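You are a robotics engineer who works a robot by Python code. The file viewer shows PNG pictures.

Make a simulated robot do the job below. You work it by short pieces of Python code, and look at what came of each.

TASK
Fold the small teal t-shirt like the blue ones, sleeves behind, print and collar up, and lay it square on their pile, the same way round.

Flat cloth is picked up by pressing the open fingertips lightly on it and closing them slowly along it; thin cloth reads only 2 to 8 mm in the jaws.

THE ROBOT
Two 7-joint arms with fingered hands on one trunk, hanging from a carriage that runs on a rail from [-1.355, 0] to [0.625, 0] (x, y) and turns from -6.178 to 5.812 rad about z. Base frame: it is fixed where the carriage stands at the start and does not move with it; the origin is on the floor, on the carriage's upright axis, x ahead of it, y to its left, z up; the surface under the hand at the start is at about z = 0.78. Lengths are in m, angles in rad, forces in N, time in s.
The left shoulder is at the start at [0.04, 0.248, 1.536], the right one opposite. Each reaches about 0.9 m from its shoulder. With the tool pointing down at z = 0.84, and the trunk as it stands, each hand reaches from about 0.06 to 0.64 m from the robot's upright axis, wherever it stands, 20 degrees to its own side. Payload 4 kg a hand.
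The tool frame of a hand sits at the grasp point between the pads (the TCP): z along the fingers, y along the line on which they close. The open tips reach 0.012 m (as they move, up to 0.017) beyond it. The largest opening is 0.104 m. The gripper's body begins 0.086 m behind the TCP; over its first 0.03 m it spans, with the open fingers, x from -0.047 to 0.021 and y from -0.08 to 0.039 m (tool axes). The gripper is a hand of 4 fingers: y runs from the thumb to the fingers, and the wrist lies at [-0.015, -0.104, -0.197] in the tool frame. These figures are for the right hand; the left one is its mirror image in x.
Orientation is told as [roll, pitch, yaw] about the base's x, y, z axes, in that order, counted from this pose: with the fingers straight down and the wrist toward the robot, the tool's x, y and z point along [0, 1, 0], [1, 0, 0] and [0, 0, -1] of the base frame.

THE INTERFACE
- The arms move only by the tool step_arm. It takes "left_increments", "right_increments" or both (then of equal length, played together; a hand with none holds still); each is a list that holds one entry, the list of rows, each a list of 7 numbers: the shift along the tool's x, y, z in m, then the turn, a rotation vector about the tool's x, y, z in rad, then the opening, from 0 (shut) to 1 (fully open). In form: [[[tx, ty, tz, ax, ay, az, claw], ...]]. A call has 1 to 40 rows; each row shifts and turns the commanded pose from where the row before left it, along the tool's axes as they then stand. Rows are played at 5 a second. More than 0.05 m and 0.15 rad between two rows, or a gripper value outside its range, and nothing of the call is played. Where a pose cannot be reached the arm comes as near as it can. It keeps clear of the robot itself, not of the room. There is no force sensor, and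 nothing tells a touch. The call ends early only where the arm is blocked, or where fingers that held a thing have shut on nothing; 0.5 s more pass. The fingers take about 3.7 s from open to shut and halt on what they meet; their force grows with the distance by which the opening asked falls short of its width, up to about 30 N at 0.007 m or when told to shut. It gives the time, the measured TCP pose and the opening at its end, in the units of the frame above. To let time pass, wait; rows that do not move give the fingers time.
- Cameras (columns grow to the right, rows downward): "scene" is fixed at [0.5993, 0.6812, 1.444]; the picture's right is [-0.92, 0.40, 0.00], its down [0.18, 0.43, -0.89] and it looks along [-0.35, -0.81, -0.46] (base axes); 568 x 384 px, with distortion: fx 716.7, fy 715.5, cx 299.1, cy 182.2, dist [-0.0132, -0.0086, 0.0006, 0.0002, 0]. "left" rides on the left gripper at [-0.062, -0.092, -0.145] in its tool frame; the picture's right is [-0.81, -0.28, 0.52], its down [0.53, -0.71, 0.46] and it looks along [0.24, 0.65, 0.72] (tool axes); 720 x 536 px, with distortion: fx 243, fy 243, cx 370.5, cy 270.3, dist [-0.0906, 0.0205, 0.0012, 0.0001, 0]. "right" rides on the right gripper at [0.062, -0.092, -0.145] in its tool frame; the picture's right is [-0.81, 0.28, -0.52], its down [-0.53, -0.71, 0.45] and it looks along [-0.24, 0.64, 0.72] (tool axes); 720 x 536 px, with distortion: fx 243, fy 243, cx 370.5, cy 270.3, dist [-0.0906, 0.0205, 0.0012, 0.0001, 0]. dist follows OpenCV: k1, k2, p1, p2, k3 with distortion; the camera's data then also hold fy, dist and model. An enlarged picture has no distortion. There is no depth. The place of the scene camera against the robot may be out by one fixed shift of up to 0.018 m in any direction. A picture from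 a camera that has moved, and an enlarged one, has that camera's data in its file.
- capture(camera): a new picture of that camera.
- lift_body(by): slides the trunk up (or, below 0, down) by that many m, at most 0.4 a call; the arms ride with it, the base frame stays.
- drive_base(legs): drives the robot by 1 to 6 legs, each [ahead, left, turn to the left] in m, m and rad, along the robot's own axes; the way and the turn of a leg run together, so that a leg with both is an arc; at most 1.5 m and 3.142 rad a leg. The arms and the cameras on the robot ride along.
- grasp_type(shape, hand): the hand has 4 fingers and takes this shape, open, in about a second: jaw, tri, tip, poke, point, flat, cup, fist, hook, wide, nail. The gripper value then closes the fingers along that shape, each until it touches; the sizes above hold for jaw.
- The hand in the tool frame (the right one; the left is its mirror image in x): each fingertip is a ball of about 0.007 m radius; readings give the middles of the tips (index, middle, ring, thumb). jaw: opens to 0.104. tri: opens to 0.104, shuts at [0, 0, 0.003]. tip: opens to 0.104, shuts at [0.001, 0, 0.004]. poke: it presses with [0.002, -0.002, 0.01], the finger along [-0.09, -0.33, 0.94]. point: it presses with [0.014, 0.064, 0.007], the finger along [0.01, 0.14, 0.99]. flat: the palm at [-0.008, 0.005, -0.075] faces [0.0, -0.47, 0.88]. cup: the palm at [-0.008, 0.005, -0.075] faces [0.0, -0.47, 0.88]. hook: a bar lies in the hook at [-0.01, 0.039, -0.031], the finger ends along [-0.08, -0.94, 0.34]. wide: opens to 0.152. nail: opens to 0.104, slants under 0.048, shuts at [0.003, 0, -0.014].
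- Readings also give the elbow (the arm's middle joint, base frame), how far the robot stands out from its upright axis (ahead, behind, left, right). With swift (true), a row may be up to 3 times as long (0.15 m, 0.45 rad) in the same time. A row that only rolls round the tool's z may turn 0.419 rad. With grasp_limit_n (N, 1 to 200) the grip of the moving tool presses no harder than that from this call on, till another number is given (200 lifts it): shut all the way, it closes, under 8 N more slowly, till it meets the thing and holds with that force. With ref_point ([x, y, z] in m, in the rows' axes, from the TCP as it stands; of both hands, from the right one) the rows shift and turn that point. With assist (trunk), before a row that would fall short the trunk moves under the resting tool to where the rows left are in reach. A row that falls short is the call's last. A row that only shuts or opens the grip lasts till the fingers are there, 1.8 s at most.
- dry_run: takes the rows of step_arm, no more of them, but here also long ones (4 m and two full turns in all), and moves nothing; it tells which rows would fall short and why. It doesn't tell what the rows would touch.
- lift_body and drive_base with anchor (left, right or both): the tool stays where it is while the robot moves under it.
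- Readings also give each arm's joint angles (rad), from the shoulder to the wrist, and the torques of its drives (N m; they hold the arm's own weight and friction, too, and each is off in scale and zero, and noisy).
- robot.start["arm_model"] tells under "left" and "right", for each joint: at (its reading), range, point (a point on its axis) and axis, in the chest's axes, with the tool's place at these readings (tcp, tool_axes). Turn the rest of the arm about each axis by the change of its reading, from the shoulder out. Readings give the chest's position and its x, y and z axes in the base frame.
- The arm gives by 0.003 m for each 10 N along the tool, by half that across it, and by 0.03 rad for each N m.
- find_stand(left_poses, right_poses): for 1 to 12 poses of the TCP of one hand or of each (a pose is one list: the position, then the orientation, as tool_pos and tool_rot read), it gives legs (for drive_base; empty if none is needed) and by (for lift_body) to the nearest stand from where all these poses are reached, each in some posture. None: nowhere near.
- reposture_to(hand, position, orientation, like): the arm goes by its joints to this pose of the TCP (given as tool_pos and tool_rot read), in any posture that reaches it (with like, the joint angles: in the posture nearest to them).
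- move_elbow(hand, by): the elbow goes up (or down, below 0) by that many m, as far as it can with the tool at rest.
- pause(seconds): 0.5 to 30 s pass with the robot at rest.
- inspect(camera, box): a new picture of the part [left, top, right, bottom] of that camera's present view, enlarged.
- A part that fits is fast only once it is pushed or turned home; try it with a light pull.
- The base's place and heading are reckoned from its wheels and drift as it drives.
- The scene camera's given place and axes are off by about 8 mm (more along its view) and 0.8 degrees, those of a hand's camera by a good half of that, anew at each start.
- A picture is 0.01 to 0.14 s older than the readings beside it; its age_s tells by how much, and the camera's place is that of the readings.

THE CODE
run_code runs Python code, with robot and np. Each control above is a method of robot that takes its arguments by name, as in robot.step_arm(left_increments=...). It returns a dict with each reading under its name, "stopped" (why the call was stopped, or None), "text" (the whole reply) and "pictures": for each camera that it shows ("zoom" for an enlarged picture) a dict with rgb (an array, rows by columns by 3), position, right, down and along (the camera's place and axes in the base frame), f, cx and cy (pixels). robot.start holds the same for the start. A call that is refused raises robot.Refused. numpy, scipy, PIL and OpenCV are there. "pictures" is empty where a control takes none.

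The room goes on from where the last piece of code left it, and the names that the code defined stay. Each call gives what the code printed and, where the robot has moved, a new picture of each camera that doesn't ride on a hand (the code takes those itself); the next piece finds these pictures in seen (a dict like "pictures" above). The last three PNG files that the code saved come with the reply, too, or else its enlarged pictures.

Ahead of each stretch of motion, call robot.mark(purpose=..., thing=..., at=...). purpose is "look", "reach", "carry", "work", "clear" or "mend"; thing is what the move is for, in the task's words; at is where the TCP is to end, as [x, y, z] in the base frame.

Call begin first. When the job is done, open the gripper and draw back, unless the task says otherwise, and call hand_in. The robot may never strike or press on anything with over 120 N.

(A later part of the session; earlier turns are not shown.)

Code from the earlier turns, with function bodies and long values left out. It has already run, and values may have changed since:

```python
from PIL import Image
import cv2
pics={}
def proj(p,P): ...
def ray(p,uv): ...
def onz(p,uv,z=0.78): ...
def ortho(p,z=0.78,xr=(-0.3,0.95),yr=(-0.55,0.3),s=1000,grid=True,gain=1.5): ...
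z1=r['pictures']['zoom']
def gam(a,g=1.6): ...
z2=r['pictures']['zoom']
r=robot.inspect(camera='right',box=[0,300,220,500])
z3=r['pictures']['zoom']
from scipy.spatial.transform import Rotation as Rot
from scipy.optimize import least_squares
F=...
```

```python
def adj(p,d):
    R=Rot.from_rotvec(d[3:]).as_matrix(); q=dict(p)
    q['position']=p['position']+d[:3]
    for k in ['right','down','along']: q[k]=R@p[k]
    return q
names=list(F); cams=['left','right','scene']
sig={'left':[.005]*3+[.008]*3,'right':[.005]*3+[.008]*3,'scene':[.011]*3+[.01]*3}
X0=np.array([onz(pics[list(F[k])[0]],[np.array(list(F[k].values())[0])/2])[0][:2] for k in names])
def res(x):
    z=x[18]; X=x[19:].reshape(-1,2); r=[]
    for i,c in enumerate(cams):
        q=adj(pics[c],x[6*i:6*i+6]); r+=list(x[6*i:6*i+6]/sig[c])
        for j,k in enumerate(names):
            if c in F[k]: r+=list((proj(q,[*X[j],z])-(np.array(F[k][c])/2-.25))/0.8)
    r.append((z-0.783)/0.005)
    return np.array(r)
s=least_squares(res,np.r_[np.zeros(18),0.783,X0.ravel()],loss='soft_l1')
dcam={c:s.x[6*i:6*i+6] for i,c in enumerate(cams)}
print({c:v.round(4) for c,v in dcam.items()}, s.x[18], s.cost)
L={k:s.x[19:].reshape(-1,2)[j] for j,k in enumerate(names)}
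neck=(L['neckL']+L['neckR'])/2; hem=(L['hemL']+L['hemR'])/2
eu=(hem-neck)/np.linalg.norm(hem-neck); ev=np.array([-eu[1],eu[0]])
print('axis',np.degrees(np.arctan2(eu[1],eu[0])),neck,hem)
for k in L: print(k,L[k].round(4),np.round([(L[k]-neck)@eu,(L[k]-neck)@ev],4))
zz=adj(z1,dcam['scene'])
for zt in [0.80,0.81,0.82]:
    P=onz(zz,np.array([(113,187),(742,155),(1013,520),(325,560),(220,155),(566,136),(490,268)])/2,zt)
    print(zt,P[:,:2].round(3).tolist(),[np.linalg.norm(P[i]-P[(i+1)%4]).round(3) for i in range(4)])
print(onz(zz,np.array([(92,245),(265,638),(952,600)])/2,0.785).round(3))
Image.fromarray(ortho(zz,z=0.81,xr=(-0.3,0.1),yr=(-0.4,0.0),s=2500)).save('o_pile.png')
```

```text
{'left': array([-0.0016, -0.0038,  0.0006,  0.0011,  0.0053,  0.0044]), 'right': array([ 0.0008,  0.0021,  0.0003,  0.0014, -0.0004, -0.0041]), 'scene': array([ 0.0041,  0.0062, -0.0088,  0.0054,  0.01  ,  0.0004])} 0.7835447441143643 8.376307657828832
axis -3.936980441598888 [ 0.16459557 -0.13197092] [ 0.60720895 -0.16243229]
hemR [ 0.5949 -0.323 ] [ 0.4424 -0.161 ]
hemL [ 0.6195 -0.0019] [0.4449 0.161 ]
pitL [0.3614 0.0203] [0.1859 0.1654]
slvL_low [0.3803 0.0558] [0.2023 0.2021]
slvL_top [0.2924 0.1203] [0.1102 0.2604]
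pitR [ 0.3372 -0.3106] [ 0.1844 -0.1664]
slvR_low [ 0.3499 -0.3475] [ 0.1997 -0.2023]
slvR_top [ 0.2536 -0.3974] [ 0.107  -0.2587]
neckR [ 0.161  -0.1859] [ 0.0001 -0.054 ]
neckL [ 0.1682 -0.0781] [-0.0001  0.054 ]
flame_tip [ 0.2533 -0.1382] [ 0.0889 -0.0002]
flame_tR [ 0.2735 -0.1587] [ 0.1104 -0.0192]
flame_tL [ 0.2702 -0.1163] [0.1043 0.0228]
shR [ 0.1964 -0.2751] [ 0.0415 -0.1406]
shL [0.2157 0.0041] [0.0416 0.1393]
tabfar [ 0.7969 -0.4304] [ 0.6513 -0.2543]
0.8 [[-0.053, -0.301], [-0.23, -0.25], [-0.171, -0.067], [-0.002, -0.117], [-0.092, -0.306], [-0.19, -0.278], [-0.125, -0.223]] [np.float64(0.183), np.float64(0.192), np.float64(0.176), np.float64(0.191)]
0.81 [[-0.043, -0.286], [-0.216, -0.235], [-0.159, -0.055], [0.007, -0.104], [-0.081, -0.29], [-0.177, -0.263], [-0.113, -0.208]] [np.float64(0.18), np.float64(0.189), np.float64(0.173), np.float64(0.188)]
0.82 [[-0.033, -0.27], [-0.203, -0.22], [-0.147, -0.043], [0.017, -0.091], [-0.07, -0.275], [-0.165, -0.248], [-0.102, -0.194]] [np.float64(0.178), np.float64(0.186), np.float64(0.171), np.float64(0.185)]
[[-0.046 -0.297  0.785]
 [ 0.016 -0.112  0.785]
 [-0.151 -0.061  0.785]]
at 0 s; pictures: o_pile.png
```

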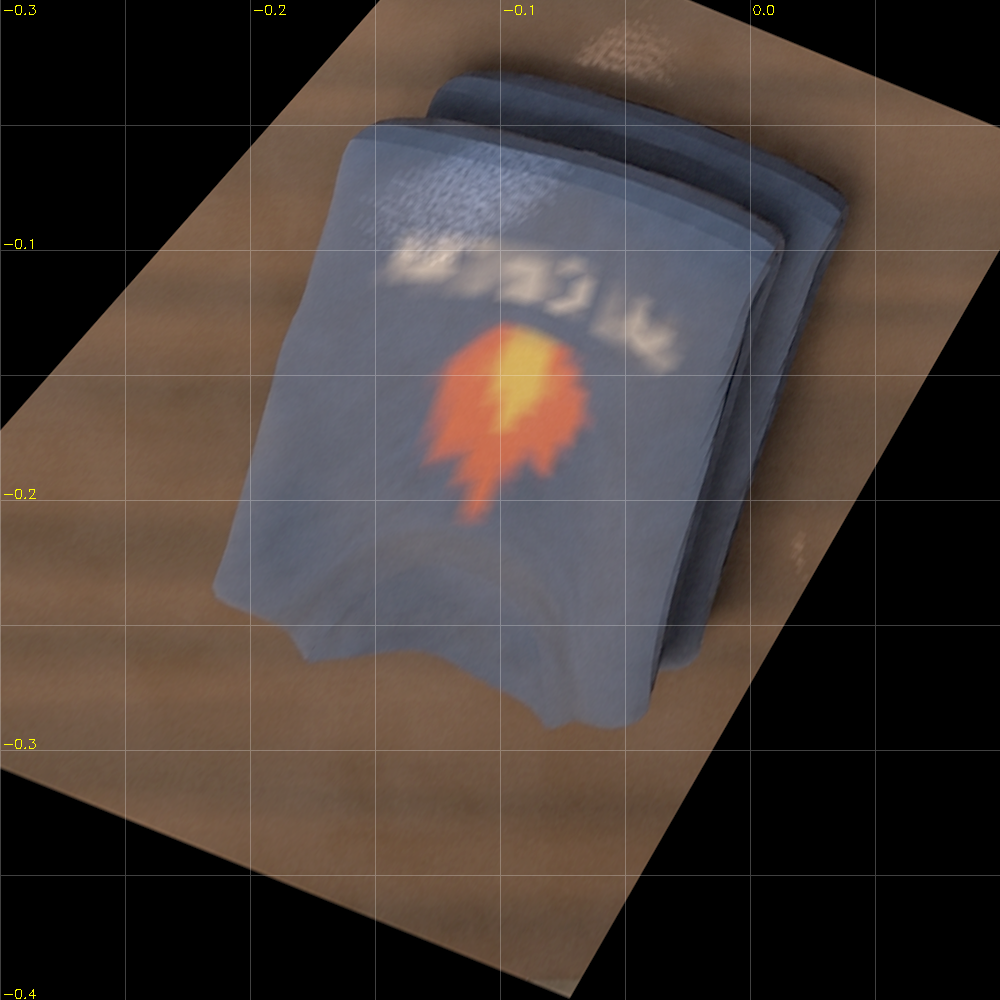

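```python
R0=np.array([[0,1,0],[1,0,0],[0,0,-1.]]).T
def Rof(rpy): return Rot.from_euler('xyz',rpy).as_matrix()@R0
def rpyof(R): return Rot.from_matrix(R@R0.T).as_euler('xyz')
def Rt(yaw,tilt=0,roll=0): return Rof([roll,tilt,yaw])   # tilt>0: fingertips lean back toward the thumb side
AM=robot.start['arm_model']
def fk(h,q):
    m=AM[h]; T=np.eye(4); pts=[]
    for i in range(7):
        a=np.array(m['axis'][i]); a=a/np.linalg.norm(a); c=np.array(m['point'][i])
        pts.append(T[:3,:3]@c+T[:3,3])
        R=Rot.from_rotvec(a*(q[i]-m['at'][i])).as_matrix(); Ti=np.eye(4);Ti[:3,:3]=R;Ti[:3,3]=c-R@c; T=T@Ti
    return T[:3,:3]@np.array(m['tcp'])+T[:3,3], T[:3,:3]@np.array(m['tool_axes']).T, np.array(pts)
def ik(h,p,R,q0):
    rg=np.array(AM[h]['range']); q0=np.clip(q0,rg[:,0]+.021,rg[:,1]-.021)
    def f(q):
        a,b,_=fk(h,q); return np.r_[(a-p)*100,Rot.from_matrix(b@R.T).as_rotvec()*20,(q-q0)*0.05]
    s=least_squares(f,q0,bounds=(rg[:,0]+.02,rg[:,1]-.02)); r=f(s.x)
    return s.x,np.linalg.norm(r[:3])/100,np.linalg.norm(r[3:6])/20
ZT=0.78
for zc in [1.536,1.60]:
  q=np.array(AM['right']['at'])
  for a,h,t in [(0.2365,0.12,0),(0.2365,0.01,0),(0.2,0.2,0),(0.22,0.37,0),(0.27,0.37,0),(0.18,0.26,0),(0.09,0.16,0),(0.17,0.08,0.3),(0.27,0.02,0.6)]:
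    q,e1,e2=ik('right',np.array([a,-0.19,ZT+h-zc]),Rt(0,t),q)
    print(zc,a,h,t,q.round(2),round(e1,4),round(e2,3),fk('right',q)[2][3].round(2))
def W(u,v): return neck+u*eu+v*ev
yaw1=np.arctan2(eu[1],eu[0])-np.pi/2
gs=W(0.042,-0.088); gh=W(0.425,-0.088); print(gs,gh,yaw1)
lp=[[*(gh+ev*d),ZT+h,*rpyof(Rt(yaw1,t))] for d,h,t in [(0,.01,0),(-.03,.37,0),(.15,.16,0),(-.03,.02,.6)]]
rp=[[*(gs+ev*d),ZT+h,*rpyof(Rt(yaw1,t))] for d,h,t in [(0,.01,0),(-.03,.37,0),(.15,.16,0),(-.03,.02,.6)]]
r=robot.find_stand(left_poses=np.array(lp).tolist(),right_poses=np.array(rp).tolist()); print(r['text'])
```

```text
1.536 0.2365 0.12 0 [-0.78 -0.1  -0.05  1.87 -0.15 -0.45  0.04] 0.0 0.0 [-0.17 -0.21 -0.25]
1.536 0.2365 0.01 0 [-0.56 -0.11  0.01  1.39 -0.16 -0.18  0.05] 0.0 0.0 [-0.11 -0.21 -0.29]
1.536 0.2 0.2 0 [-1.01 -0.1  -0.09  2.19 -0.15 -0.53  0.02] 0.0 0.0 [-0.22 -0.21 -0.2 ]
1.536 0.22 0.37 0 [-1.13 -0.31 -0.27  2.49 -0.46 -0.65 -0.02] 0.057 0.141 [-0.22 -0.14 -0.16]
1.536 0.27 0.37 0 [-0.79 -0.38 -0.16  2.49 -0.31 -1.09 -0.22] 0.0409 0.063 [-0.15 -0.12 -0.23]
1.536 0.18 0.26 0 [-1.13  0.16 -0.2   2.4  -0.38 -0.65  0.42] 0.0 0.0 [-0.24 -0.29 -0.16]
1.536 0.09 0.16 0 [-1.13  0.35 -0.33  2.05 -1.01 -0.47  1.23] 0.0 0.0 [-0.23 -0.35 -0.16]
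1.536 0.17 0.08 0.3 [-0.61  0.45 -0.49  1.81 -0.23 -0.8   0.8 ] 0.0 0.0 [-0.11 -0.38 -0.26]
1.536 0.27 0.02 0.6 [-0.12  0.28 -0.5   1.3   0.19 -1.02  0.45] 0.0 0.0 [ 0.03 -0.32 -0.32]
1.6 0.2365 0.12 0 [-0.67 -0.13  0.01  1.61 -0.1  -0.3  -0.04] 0.0 0.0 [-0.13 -0.21 -0.27]
1.6 0.2365 0.01 0 [-0.38 -0.13  0.08  1.01 -0.1   0.02 -0.04] 0.0 0.0 [-0.05 -0.21 -0.31]
1.6 0.2 0.2 0 [-0.91 -0.14 -0.03  1.96 -0.09 -0.4  -0.06] 0.0 0.0 [-0.19 -0.2  -0.22]
1.6 0.22 0.37 0 [-1.09 -0.25 -0.12  2.49 -0.11 -0.76 -0.19] 0.007 0.009 [-0.22 -0.16 -0.17]
1.6 0.27 0.37 0 [-0.89 -0.27 -0.09  2.46 -0.12 -0.93 -0.2 ] 0.0 0.0 [-0.18 -0.16 -0.22]
1.6 0.18 0.26 0 [-1.07 -0.19 -0.05  2.18 -0.04 -0.47 -0.16] 0.0 0.0 [-0.22 -0.19 -0.18]
1.6 0.09 0.16 0 [-1.07 -0.13 -0.02  1.8  -0.   -0.09 -0.13] 0.0 0.0 [-0.23 -0.2  -0.18]
1.6 0.17 0.08 0.3 [-0.64 -0.18  0.06  1.53 -0.1  -0.54 -0.1 ] 0.0 0.0 [-0.12 -0.19 -0.28]
1.6 0.27 0.02 0.6 [-0.06 -0.13  0.1   0.92 -0.16 -0.8  -0.  ] 0.0 0.0 [ 0.05 -0.21 -0.32]
[ 0.20045445 -0.22264694] [ 0.58255063 -0.24894342] -1.6395095980874175
legs: [[0.6, 0.0, 0.0], [0.0, 0.0, -1.571]]
by: 0.0
at 0 s; pictures: scene
```

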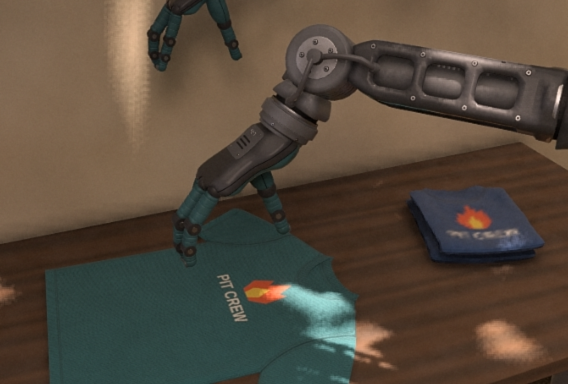

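```python
from scipy.spatial.transform import Slerp
from scipy.interpolate import PchipInterpolator, CubicSpline
S=robot.start
def pose(h): return np.array(S[h+'_tool_pos'],float), Rof(S[h+'_tool_rot'])
claw={'left':1.0,'right':1.0}
def rows_from(p,R,seq):
    out=[]
    for p2,R2,c in seq:
        out.append([*(R.T@(p2-p)),*Rot.from_matrix(R.T@R2).as_rotvec(),float(np.clip(c,0,1))]); p,R=p2,R2
    return [[float(x) for x in r] for r in out]
def ease(t): return t*t*(3-2*t)
def path(h,wps,ns,start=None,smooth=True):
    # wps: list of (pos,R,claw); ns rows per stretch; shape-keeping spline with rest at both ends
    p,R=start if start is not None else pose(h)
    T=np.r_[0,np.cumsum(ns)]; Rs=[R]+[w[1] for w in wps]
    Y=np.array([np.r_[p,np.zeros(3),claw[h]]]+[np.r_[w[0],Rot.from_matrix(w[1]@R.T).as_rotvec(),w[2]] for w in wps])
    if smooth:
        f=PchipInterpolator(np.r_[-1,T,T[-1]+1],np.vstack([Y[0],Y,Y[-1]]))
        Z=f(np.arange(1,T[-1]+1))
    else: Z=np.array([np.interp(np.arange(1,T[-1]+1),T,Y[:,i]) for i in range(7)]).T
    return rows_from(p,R,[(z[:3],Rot.from_rotvec(z[3:6]).as_matrix()@R,z[6]) for z in Z])
LOG=[]
def show(r,full=False):
    print('t',r['time'],'stopped',r['stopped'],'base',r['robot x, y, heading'],'chest z',r['chest position'][2],'out',r['stands out'])
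    for h in ['left','right']:
        print(h,r[h+'_tool_pos'],r[h+'_tool_rot'],'w',r[h+'_grip_width'],'elbow',r[h+'_elbow'])
        if full: print('   q',r[h+'_joint angles'],'\n   tq',r[h+'_joint torques'],'\n   tips',r[h+'_fingertips'])
def upd(r,full=False,quiet=False):
    global S
    S=r; LOG.append({k:v for k,v in r.items() if k!='pictures'})
    if not quiet: show(r,full)
    return r
def go(l=None,r=None,dry=False,full=False,quiet=False,**kw):
    a={}
    if l is not None: a['left_increments']=[l]
    if r is not None: a['right_increments']=[r]
    if dry:
        o=robot.dry_run(**a); print(o['text']); return o
    o=robot.step_arm(**a,**kw)
    if l is not None: claw['left']=l[-1][6]
    if r is not None: claw['right']=r[-1][6]
    return upd(o,full,quiet)
l=path('left',[(np.array([0.2365,0.19,0.93]),Rt(0),0.6)],[11]); r_=path('right',[(np.array([0.2365,-0.19,0.93]),Rt(0),0.6)],[11])
go(l,r_,dry=True)
for zc in [1.626]:
  q=np.array(AM['right']['at'])
  for a,h,t in [(0.2365,0.12,0),(0.2365,0.01,0),(0.2,0.2,0),(0.22,0.37,0),(0.27,0.37,0),(0.18,0.26,0),(0.09,0.16,0),(0.09,0.10,0),(0.17,0.08,0.3),(0.27,0.02,0.6)]:
    q,e1,e2=ik('right',np.array([a,-0.19,ZT+h-zc]),Rt(0,t),q)
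    print(zc,a,h,t,q.round(2),round(e1,4),round(e2,3),fk('right',q)[2][3].round(2))
```

```text
every row is in reach
left fingertips at the last pose, as now bent (base frame): [[0.295, 0.184, 0.927], [0.296, 0.201, 0.926], [0.297, 0.218, 0.93], [0.178, 0.19, 0.928]]
right fingertips at the last pose, as now bent (base frame): [[0.294, -0.184, 0.927], [0.295, -0.201, 0.926], [0.295, -0.218, 0.93], [0.177, -0.19, 0.928]]
1.626 0.2365 0.12 0 [-0.61 -0.14  0.03  1.49 -0.07 -0.23 -0.07] 0.0 0.0 [-0.12 -0.2  -0.28]
1.626 0.2365 0.01 0 [-0.27 -0.12  0.1   0.8  -0.07  0.12 -0.09] 0.0 0.0 [-0.02 -0.21 -0.32]
1.626 0.2 0.2 0 [-0.86 -0.16 -0.01  1.86 -0.06 -0.35 -0.1 ] 0.0 0.0 [-0.18 -0.2  -0.23]
1.626 0.22 0.37 0 [-1.06 -0.2  -0.1   2.44 -0.11 -0.73 -0.13] 0.0 0.0 [-0.22 -0.18 -0.18]
1.626 0.27 0.37 0 [-0.87 -0.22 -0.08  2.38 -0.12 -0.87 -0.13] 0.0 0.0 [-0.18 -0.18 -0.23]
1.626 0.18 0.26 0 [-1.02 -0.16 -0.04  2.09 -0.07 -0.42 -0.1 ] 0.0 0.0 [-0.22 -0.2  -0.19]
1.626 0.09 0.16 0 [-1.   -0.12 -0.01  1.7  -0.05 -0.05 -0.08] 0.0 0.0 [-0.22 -0.21 -0.2 ]
1.626 0.09 0.1 0 [-0.84 -0.12  0.01  1.42 -0.04  0.07 -0.08] 0.0 0.0 [-0.18 -0.21 -0.24]
1.626 0.17 0.08 0.3 [-0.58 -0.16  0.06  1.41 -0.1  -0.48 -0.07] 0.0 0.0 [-0.11 -0.2  -0.29]
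1.626 0.27 0.02 0.6 [ 0.04 -0.1   0.09  0.69 -0.16 -0.68  0.04] 0.0 0.0 [ 0.08 -0.22 -0.32]
at 0 s; pictures: scene
```

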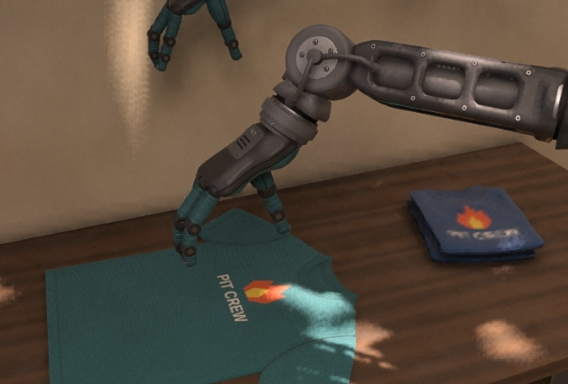

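```python
robot.mark(purpose='reach',thing='teal t-shirt, at its shoulder and hem',at=[0.2005,-0.2226,0.79])
go(l,r_,full=True)
def snap(tag,save=('left','right'),g=1.6,sc=2):
    out={}
    for c in ['scene','left','right']:
        p=robot.capture(camera=c)['pictures'][c]; out[c]=p
        if c in save:
            a=gam(p['rgb'],g); Image.fromarray(a).resize((int(a.shape[1]*sc),int(a.shape[0]*sc)),Image.LANCZOS).save(f'{tag}_{c}.png')
    SN[tag]=(out,{k:v for k,v in S.items() if k!='pictures'}); return out
SN={'0':(pics,robot.start)}
P=snap('a')
```

```text
t 2.7 stopped None base [0.0016, -0.0011, -0.0] chest z 1.5372 out [0.31, 0.24, 0.51, 0.38]
left [0.2368, 0.1901, 0.9293] [0.004, -0.005, 0.003] w 0.0653 elbow [-0.082, 0.4291, 1.2949]
   q [-0.559, 0.644, -0.632, 1.977, -0.562, -0.806, 1.211] 
   tq [-0.58, 4.15, 0.98, 5.05, -0.65, 0.45, 0.08] 
   tips [[-0.0061, 0.0376, 0.0037], [0.011, 0.0374, 0.0042], [0.0269, 0.0378, -0.0001], [-0.0003, -0.0408, 0.003]]
right [0.2364, -0.1897, 0.93] [-0.002, 0.002, 0.002] w 0.0651 elbow [-0.1621, -0.3121, 1.29]
   q [-0.778, 0.222, -0.257, 1.983, -0.401, -0.599, 0.592] 
   tq [-3.39, 1.5, -1.39, 8.09, -0.09, 0.69, 0.1] 
   tips [[0.0063, 0.038, 0.0039], [-0.0114, 0.0381, 0.004], [-0.0271, 0.0391, -0.0005], [0.0001, -0.0401, 0.0029]]
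at 3 s; pictures: scene, a_left.png, a_right.png
```

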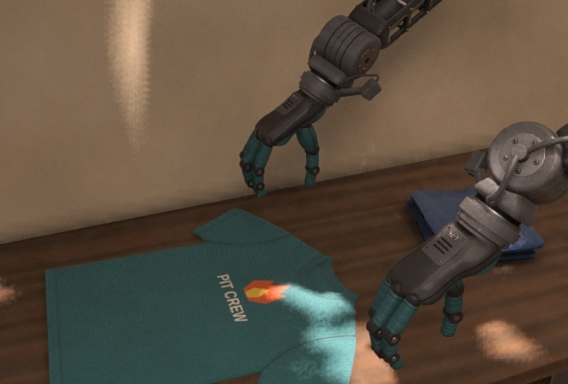

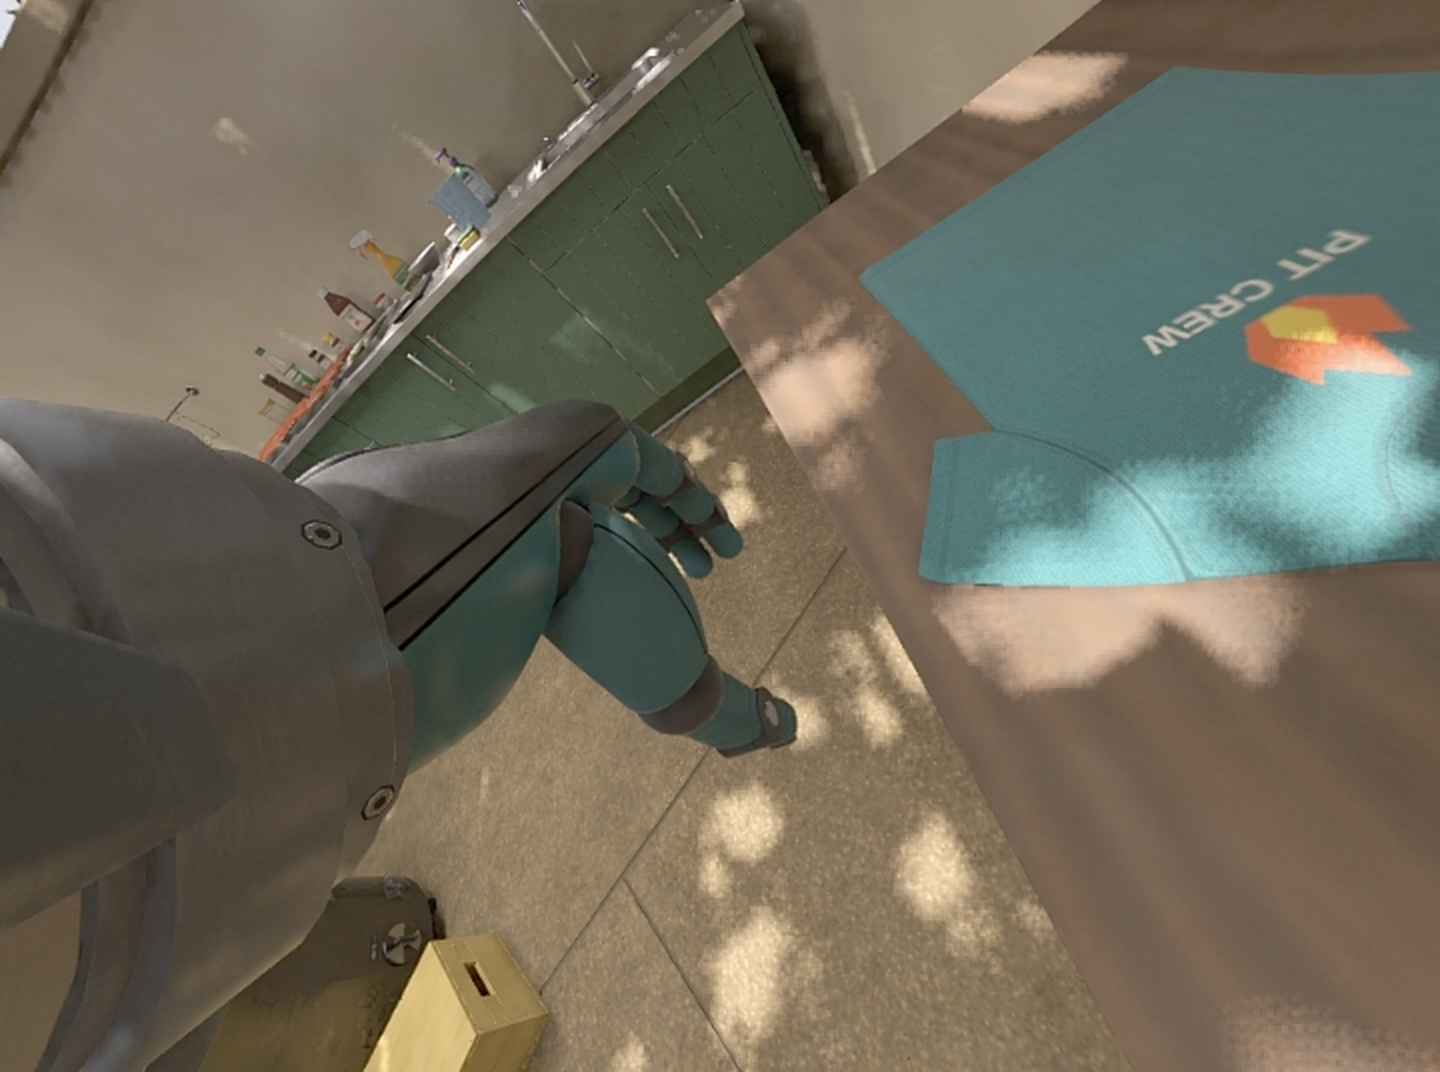

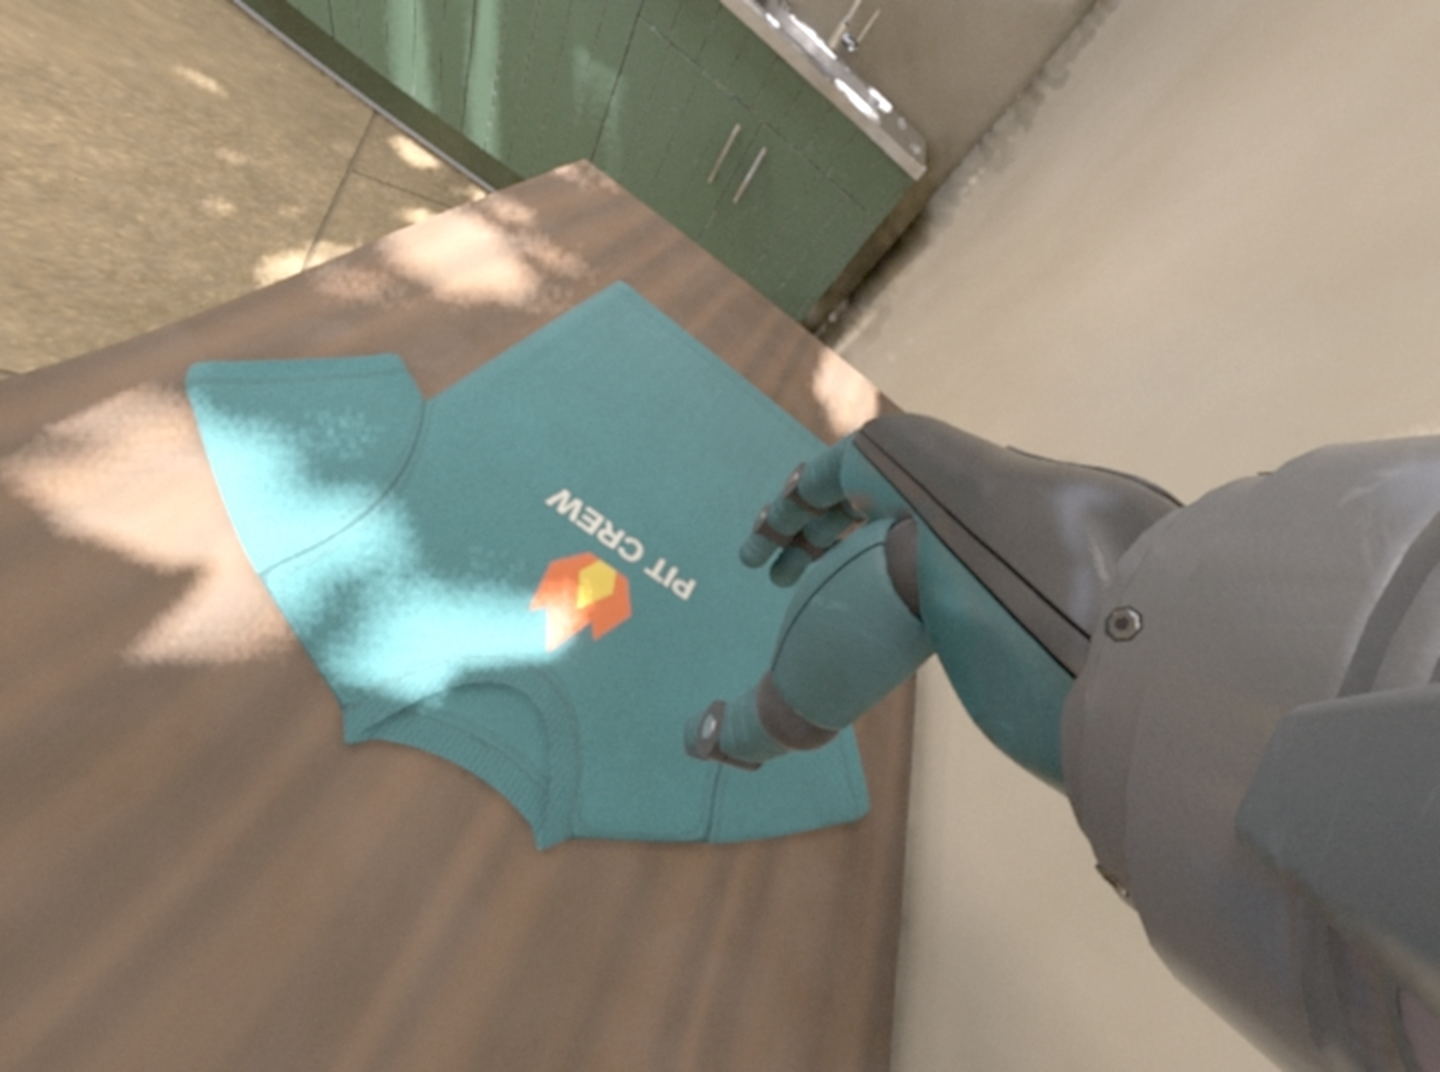

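```python
upd(robot.drive_base(legs=[[0.406,0,0],[0,0,float(yaw1)]]))
print(S['text'][:300])
upd(robot.lift_body(by=0.09,anchor='both'),full=True)
P=snap('b')
```

```text
t 9.0 stopped None base [0.3923, 0.0006, -1.635] chest z 1.537 out [0.31, 0.24, 0.51, 0.38]
left [0.5675, -0.2489, 0.9298] [0.001, 0.002, -1.64] w 0.0625 elbow [0.8291, 0.052, 1.2959]
right [0.1884, -0.2236, 0.93] [0.0, 0.002, -1.635] w 0.0634 elbow [0.092, 0.182, 1.2901]
time: 9.0
left_tool_pos: [0.5675, -0.2489, 0.9298]
left_tool_rot: [0.001, 0.002, -1.64]
left_grip_width: 0.0625
left_shape: jaw
left_fingertips: [[-0.0061, 0.0376, 0.0037], [0.011, 0.0374, 0.0042], [0.0269, 0.0378, -0.0001], [-0.0001, -0.0391, 0.0034]]
left_joint angles: [-0.553, 0.653, -0.634, 1.98
t 10.8 stopped None base [0.3923, 0.0006, -1.634] chest z 1.6269 out [0.31, 0.21, 0.47, 0.34]
left [0.5679, -0.2487, 0.9294] [0.0, 0.002, -1.639] w 0.0625 elbow [0.784, 0.044, 1.353]
   q [-0.461, 0.497, -0.649, 1.623, -0.7, -0.607, 1.318] 
   tq [-0.39, 2.98, 0.81, 4.49, -0.56, 0.35, 0.12] 
   tips [[-0.0061, 0.0376, 0.0037], [0.011, 0.0374, 0.0042], [0.0269, 0.0378, -0.0001], [-0.0001, -0.0391, 0.0034]]
right [0.1887, -0.2234, 0.9296] [0.0, 0.002, -1.634] w 0.0634 elbow [0.1208, 0.1481, 1.3509]
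   q [-0.646, 0.122, -0.223, 1.625, -0.503, -0.382, 0.651] 
   tq [-2.53, -0.03, -1.13, 7.39, -0.21, 0.64, 0.15] 
   tips [[0.0063, 0.038, 0.0039], [-0.011, 0.0382, 0.0047], [-0.0271, 0.0391, -0.0005], [0.0003, -0.0388, 0.0034]]
at 11 s; pictures: scene, b_left.png, b_right.png
```

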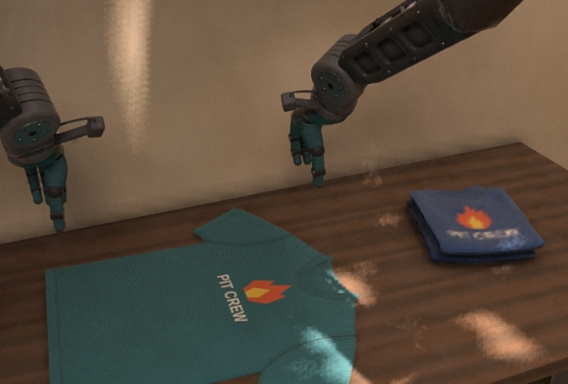

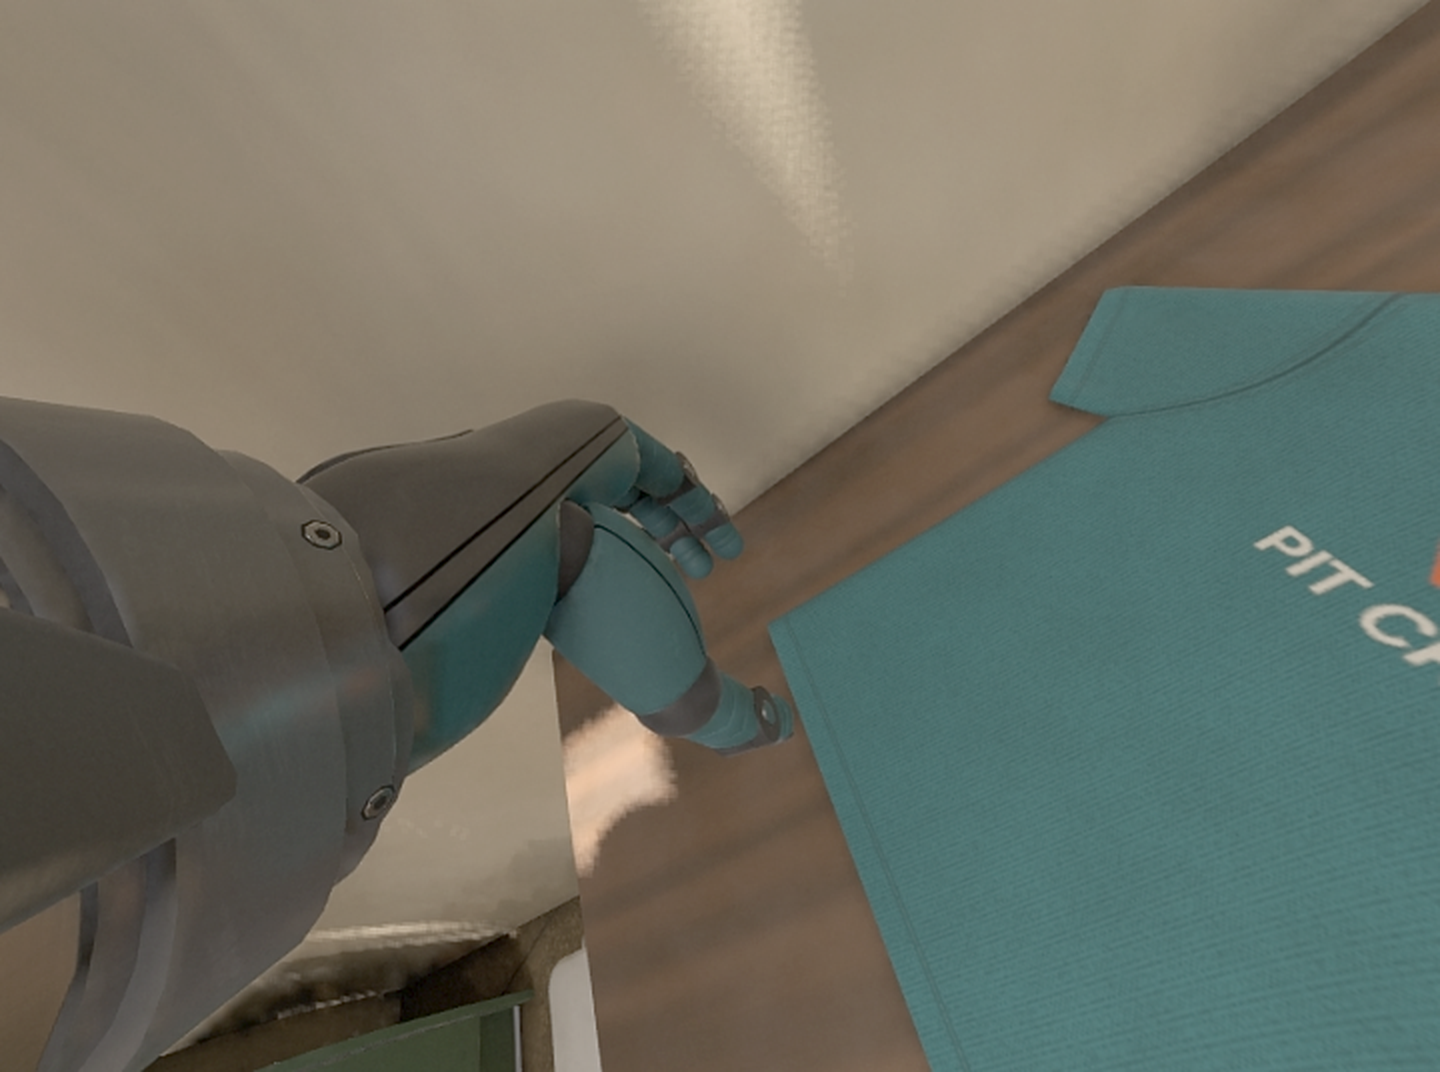

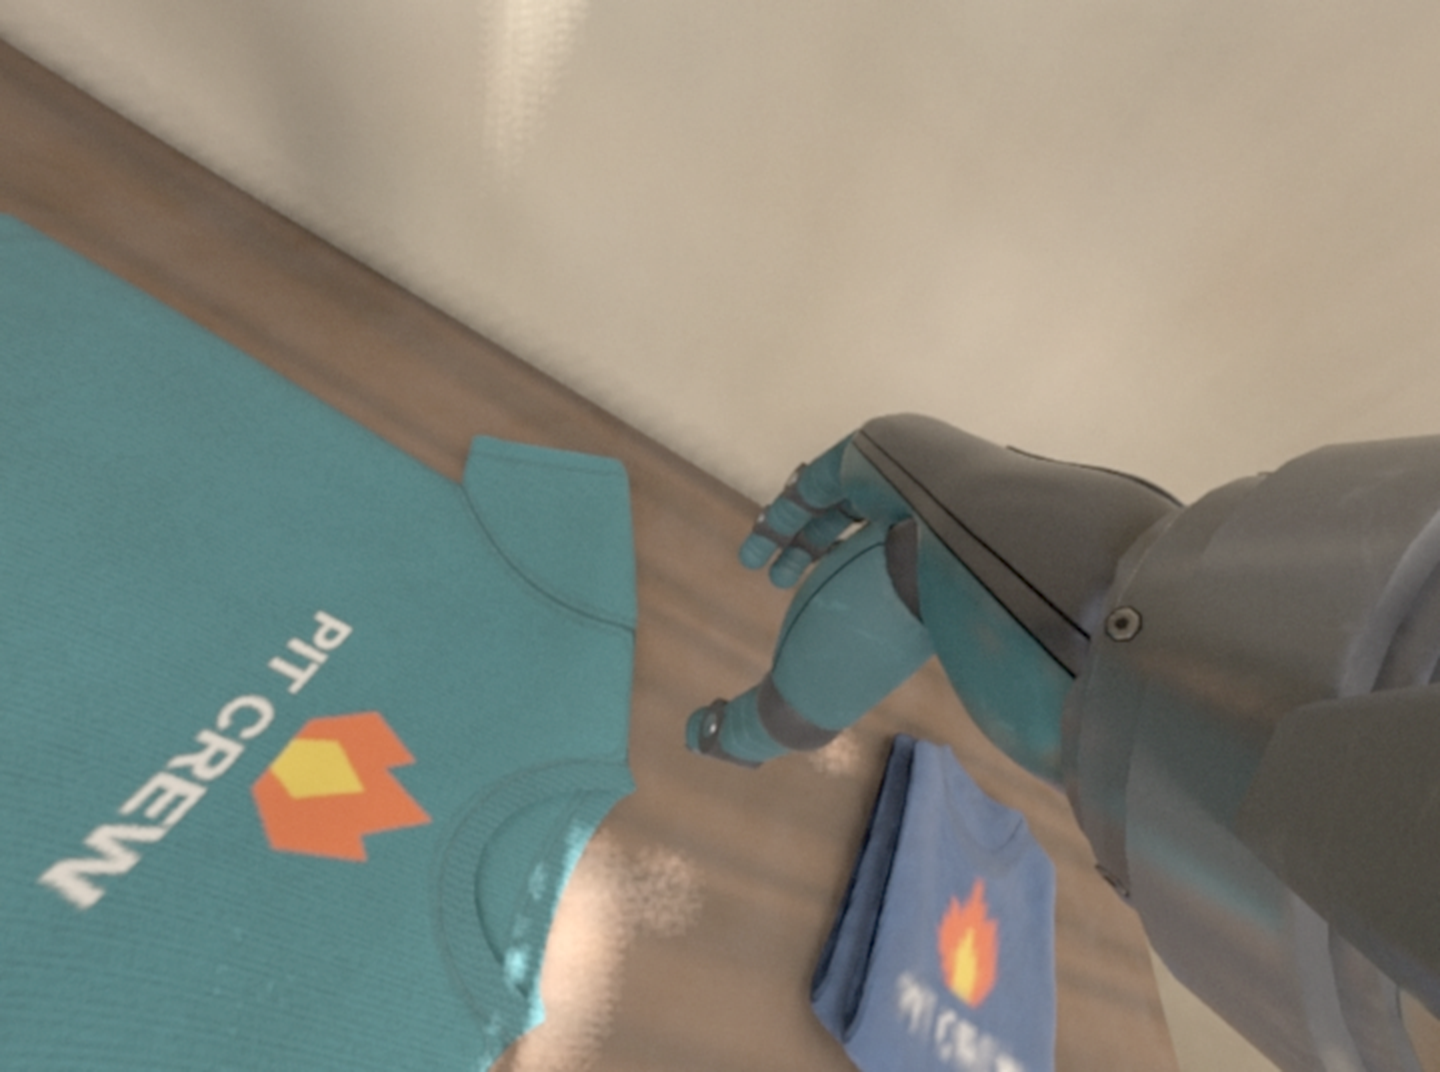

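```python
OBS={}
for k,v in F.items():
    if k=='tabfar': continue
    for c,uv in v.items(): OBS.setdefault(('0',c),{})[k]=uv
OBS[('a','left')]={'hemR':(1178,67),'hemL':(859,277),'pitL':(997,430),'slvL_low':(933,439),'slvL_top':(919,578),'shL':(1190,581),'flame_tip':(1411,375),'flame_tR':(1414,329),'flame_tL':(1323,385)}
OBS[('a','right')]={'hemL':(621,280),'pitL':(427,402),'slvL_low':(396,353),'slvL_top':(186,366),'shL':(259,574),'neckL':(345,744),'neckR':(540,852),'shR':(708,842),'slvR_top':(871,815),'flame_tip':(548,653),'flame_tR':(594,641),'flame_tL':(529,608)}
OBS[('b','left')]={'hemR':(768,624),'pitR':(1110,418),'slvR_low':(1050,399),'slvR_top':(1108,287),'shR':(1400,294)}
OBS[('b','right')]={'pitR':(461,485),'slvR_low':(476,435),'slvR_top':(625,459),'shR':(635,632),'neckR':(637,790),'neckL':(546,1024),'flame_tip':(432,820),'flame_tR':(417,763),'flame_tL':(367,863)}
names=[k for k in F if k!='tabfar']
def mount(p,d):   # error fixed in the camera's own axes
    B=np.stack([p['right'],p['down'],p['along']],1); return adj(p,np.r_[B@d[:3],B@d[3:]])
views=[k for k in OBS if k[1]!='scene']
def unpack(x):
    return {'left':x[0:6],'right':x[6:12],'scene':x[12:18]},x[18],x[19:21],x[21:21+6*len(views)].reshape(-1,6),x[21+6*len(views):].reshape(-1,2)
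def basefix(p,b,c):
    R=Rot.from_rotvec([0,0,b[1]]).as_matrix(); c=np.array([c[0],c[1],0])
    return adj(p,np.r_[R@(p['position']-c)+c-p['position']+[b[0],0,0],0,0,b[1]])
def res(x):
    m,z,b,dv,X=unpack(x); r=list(m['left']/([.003]*3+[.006]*3))+list(m['right']/([.003]*3+[.006]*3))+list(m['scene']/([.011]*3+[.01]*3))
    r+=list(b/[.01,.015])+list((dv/([.002]*3+[.004]*3)).ravel())+[(z-.783)/.008]
    for (t,c),o in OBS.items():
        q=mount(SN[t][0][c],m[c])
        if c!='scene': q=adj(q,dv[views.index((t,c))])
        if t=='b': q=basefix(q,b,SN[t][1]['robot x, y, heading'])
        for k,uv in o.items(): r+=list((proj(q,[*X[names.index(k)],z])-(np.array(uv)/2-.25))/0.8)
    return np.array(r)
s=least_squares(res,np.r_[np.zeros(18),.783,0,0,np.zeros(6*len(views)),np.array([L[k] for k in names]).ravel()],loss='soft_l1')
M,zc_,bfix,dv,X=unpack(s.x); print({c:v.round(4) for c,v in M.items()},'z',zc_,'base',bfix,s.cost); print(dv.round(4))
L={k:X[i] for i,k in enumerate(names)}
neck=(L['neckL']+L['neckR'])/2; hem=(L['hemL']+L['hemR'])/2
eu=(hem-neck)/np.linalg.norm(hem-neck); ev=np.array([-eu[1],eu[0]])
print('axis',np.degrees(np.arctan2(eu[1],eu[0])),neck,hem)
for k in L: print(k,L[k].round(4),np.round([(L[k]-neck)@eu,(L[k]-neck)@ev],4))
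def cam(t,c): return mount(SN[t][0][c],M[c])
for c in ['left','right']:
    print(c,{k:onz(cam('b',c),[np.array(uv)/2-.25],zc_)[0][:2].round(4).tolist() for k,uv in OBS[('b',c)].items()})
# pile: flame tip and corners from scene + right camera
zs=mount(z1,M['scene']); rb=basefix(cam('b','right'),bfix,S['robot x, y, heading'])
def tri(obs):
    A=np.zeros((3,3));b=np.zeros(3)
    for p,uv in obs:
        d=ray(p,[uv])[0];Mx=np.eye(3)-np.outer(d,d);A+=Mx;b+=Mx@p['position']
    X=np.linalg.solve(A,b); return X,[np.round(proj(p,X)-uv,1).tolist() for p,uv in obs]
for n,a,b in [('flame tip',(490,268),(980,878)),('yellow base',(570,425),(965,998)),('corner fold +x',(325,560),(850,1040)),('corner collar +x',(113,187),(918,740))]:
    print(n,tri([(zs,np.array(a)/2),(rb,np.array(b)/2)]))
```

```text
{'left': array([ 0.0037,  0.0011, -0.0017, -0.0023,  0.0078, -0.004 ]), 'right': array([ 0.0011, -0.0016, -0.    , -0.0049,  0.0015,  0.0026]), 'scene': array([ 0.0022,  0.0085, -0.0076, -0.0036,  0.0034, -0.0065])} z 0.7803269678933838 base [-0.00032321  0.00156782] 28.571726494812435
[[-0.0002  0.0004  0.0004  0.0006  0.0002 -0.0004]
 [-0.001   0.0002  0.0005 -0.0001  0.0014 -0.0005]
 [-0.0001 -0.0007 -0.0005 -0.0006  0.0003 -0.0003]
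 [ 0.0014 -0.0007  0.0006 -0.0002 -0.0007  0.0003]
 [-0.0005  0.0009 -0.0002  0.0013  0.0025  0.0014]
 [ 0.0005 -0.0003 -0.0005  0.0002 -0.     -0.0019]]
axis -4.256098625495616 [ 0.16150349 -0.13341823] [ 0.60790426 -0.16663932]
hemR [ 0.5957 -0.3294] [ 0.4476 -0.1632]
hemL [ 0.6201 -0.0039] [0.4477 0.1632]
pitL [0.3598 0.0182] [0.1865 0.1659]
slvL_low [0.38   0.0555] [0.2039 0.2046]
slvL_top [0.2919 0.1177] [0.1114 0.2601]
pitR [ 0.3358 -0.3136] [ 0.1872 -0.1667]
slvR_low [ 0.3483 -0.3518] [ 0.2025 -0.2039]
slvR_top [ 0.2524 -0.4023] [ 0.1106 -0.2614]
neckR [ 0.1578 -0.1875] [ 0.0003 -0.0542]
neckL [ 0.1652 -0.0794] [-0.0003  0.0542]
flame_tip [ 0.2512 -0.1403] [ 0.09   -0.0003]
flame_tR [ 0.2712 -0.1616] [ 0.1115 -0.0199]
flame_tL [ 0.2683 -0.1179] [0.1053 0.0234]
shR [ 0.1936 -0.2773] [ 0.0427 -0.1411]
shL [0.2138 0.0039] [0.042  0.1409]
left {'hemR': [0.5969, -0.3326], 'pitR': [0.3369, -0.3142], 'slvR_low': [0.3486, -0.3524], 'slvR_top': [0.2532, -0.4033], 'shR': [0.1951, -0.2775]}
right {'pitR': [0.3353, -0.3128], 'slvR_low': [0.3489, -0.3532], 'slvR_top': [0.2538, -0.4039], 'shR': [0.1933, -0.2758], 'neckR': [0.1575, -0.1867], 'neckL': [0.1643, -0.0786], 'flame_tip': [0.2514, -0.1408], 'flame_tR': [0.2705, -0.1612], 'flame_tL': [0.2676, -0.1174]}
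flame tip (array([-0.11008075, -0.20123637,  0.81026352]), [[-1.7, 2.9], [1.3, 0.0]])
yellow base (array([-0.08469189, -0.1283808 ,  0.81115427]), [[0.8, -1.2], [-0.5, -0.1]])
corner fold +x (array([ 0.00813357, -0.09909217,  0.81087901]), [[-0.4, 0.4], [0.3, 0.1]])
corner collar +x (array([-0.04352193, -0.28349592,  0.80770478]), [[-1.5, 2.1], [1.0, 0.0]])
at 11 s; pictures: none, as the robot has not moved
```

```python
yaw1=np.arctan2(eu[1],eu[0])-np.pi/2
gs=W(0.045,-0.088); gh=W(0.430,-0.088)+np.array([0.001,-0.002]); print(gs,gh,yaw1)
l=path('left',[(np.r_[gh,0.85],Rt(yaw1),0.46),(np.r_[gh,0.799],Rt(yaw1),0.45)],[4,5]); r_=path('right',[(np.r_[gs,0.85],Rt(yaw1),0.46),(np.r_[gs,0.799],Rt(yaw1),0.45)],[4,5])
go(l,r_,full=True)
P=snap('c',save=())
def zoom(c,box,name,g=1.6,sc=1.5):
    p=robot.inspect(camera=c,box=box)['pictures']['zoom']; a=gam(p['rgb'],g)
    Image.fromarray(a).resize((int(a.shape[1]*sc),int(a.shape[0]*sc)),Image.LANCZOS).save(name+'.png'); return p
zl=zoom('left',[280,220,480,400],'zl'); zr=zoom('right',[270,220,470,400],'zr'); zs_=zoom('scene',[20,170,360,384],'zs',sc=2)
```

```text
[ 0.19984851 -0.22451521] [ 0.58478679 -0.25508785] -1.6450792610994
t 14.3 stopped None base [0.3923, 0.0006, -1.634] chest z 1.6274 out [0.31, 0.09, 0.38, 0.38]
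left [0.5845, -0.2543, 0.7997] [0.0, 0.0, -1.648] w 0.0473 elbow [0.696, -0.0129, 1.31]
   q [-0.227, 0.22, -0.574, 0.876, -1.504, -0.297, 2.03] 
   tq [0.84, 1.55, 0.86, 3.23, -0.15, -0.32, 0.06] 
   tips [[-0.0062, 0.0297, 0.0033], [0.0113, 0.0305, 0.0035], [0.0267, 0.0315, -0.0002], [-0.0001, -0.0317, 0.0032]]
right [0.1996, -0.2252, 0.7999] [-0.002, 0.002, -1.644] w 0.0481 elbow [0.0921, 0.0141, 1.308]
   q [-0.176, 0.23, -0.759, 0.867, -1.332, -0.419, 2.012] 
   tq [0.8, 0.57, -0.65, 5.34, -0.16, -0.18, 0.07] 
   tips [[0.0049, 0.0305, 0.0038], [-0.0115, 0.03, 0.003], [-0.0265, 0.0308, -0.0007], [-0.0005, -0.0315, 0.0033]]
at 14 s; pictures: scene, zl.png, zr.png, zs.png
```

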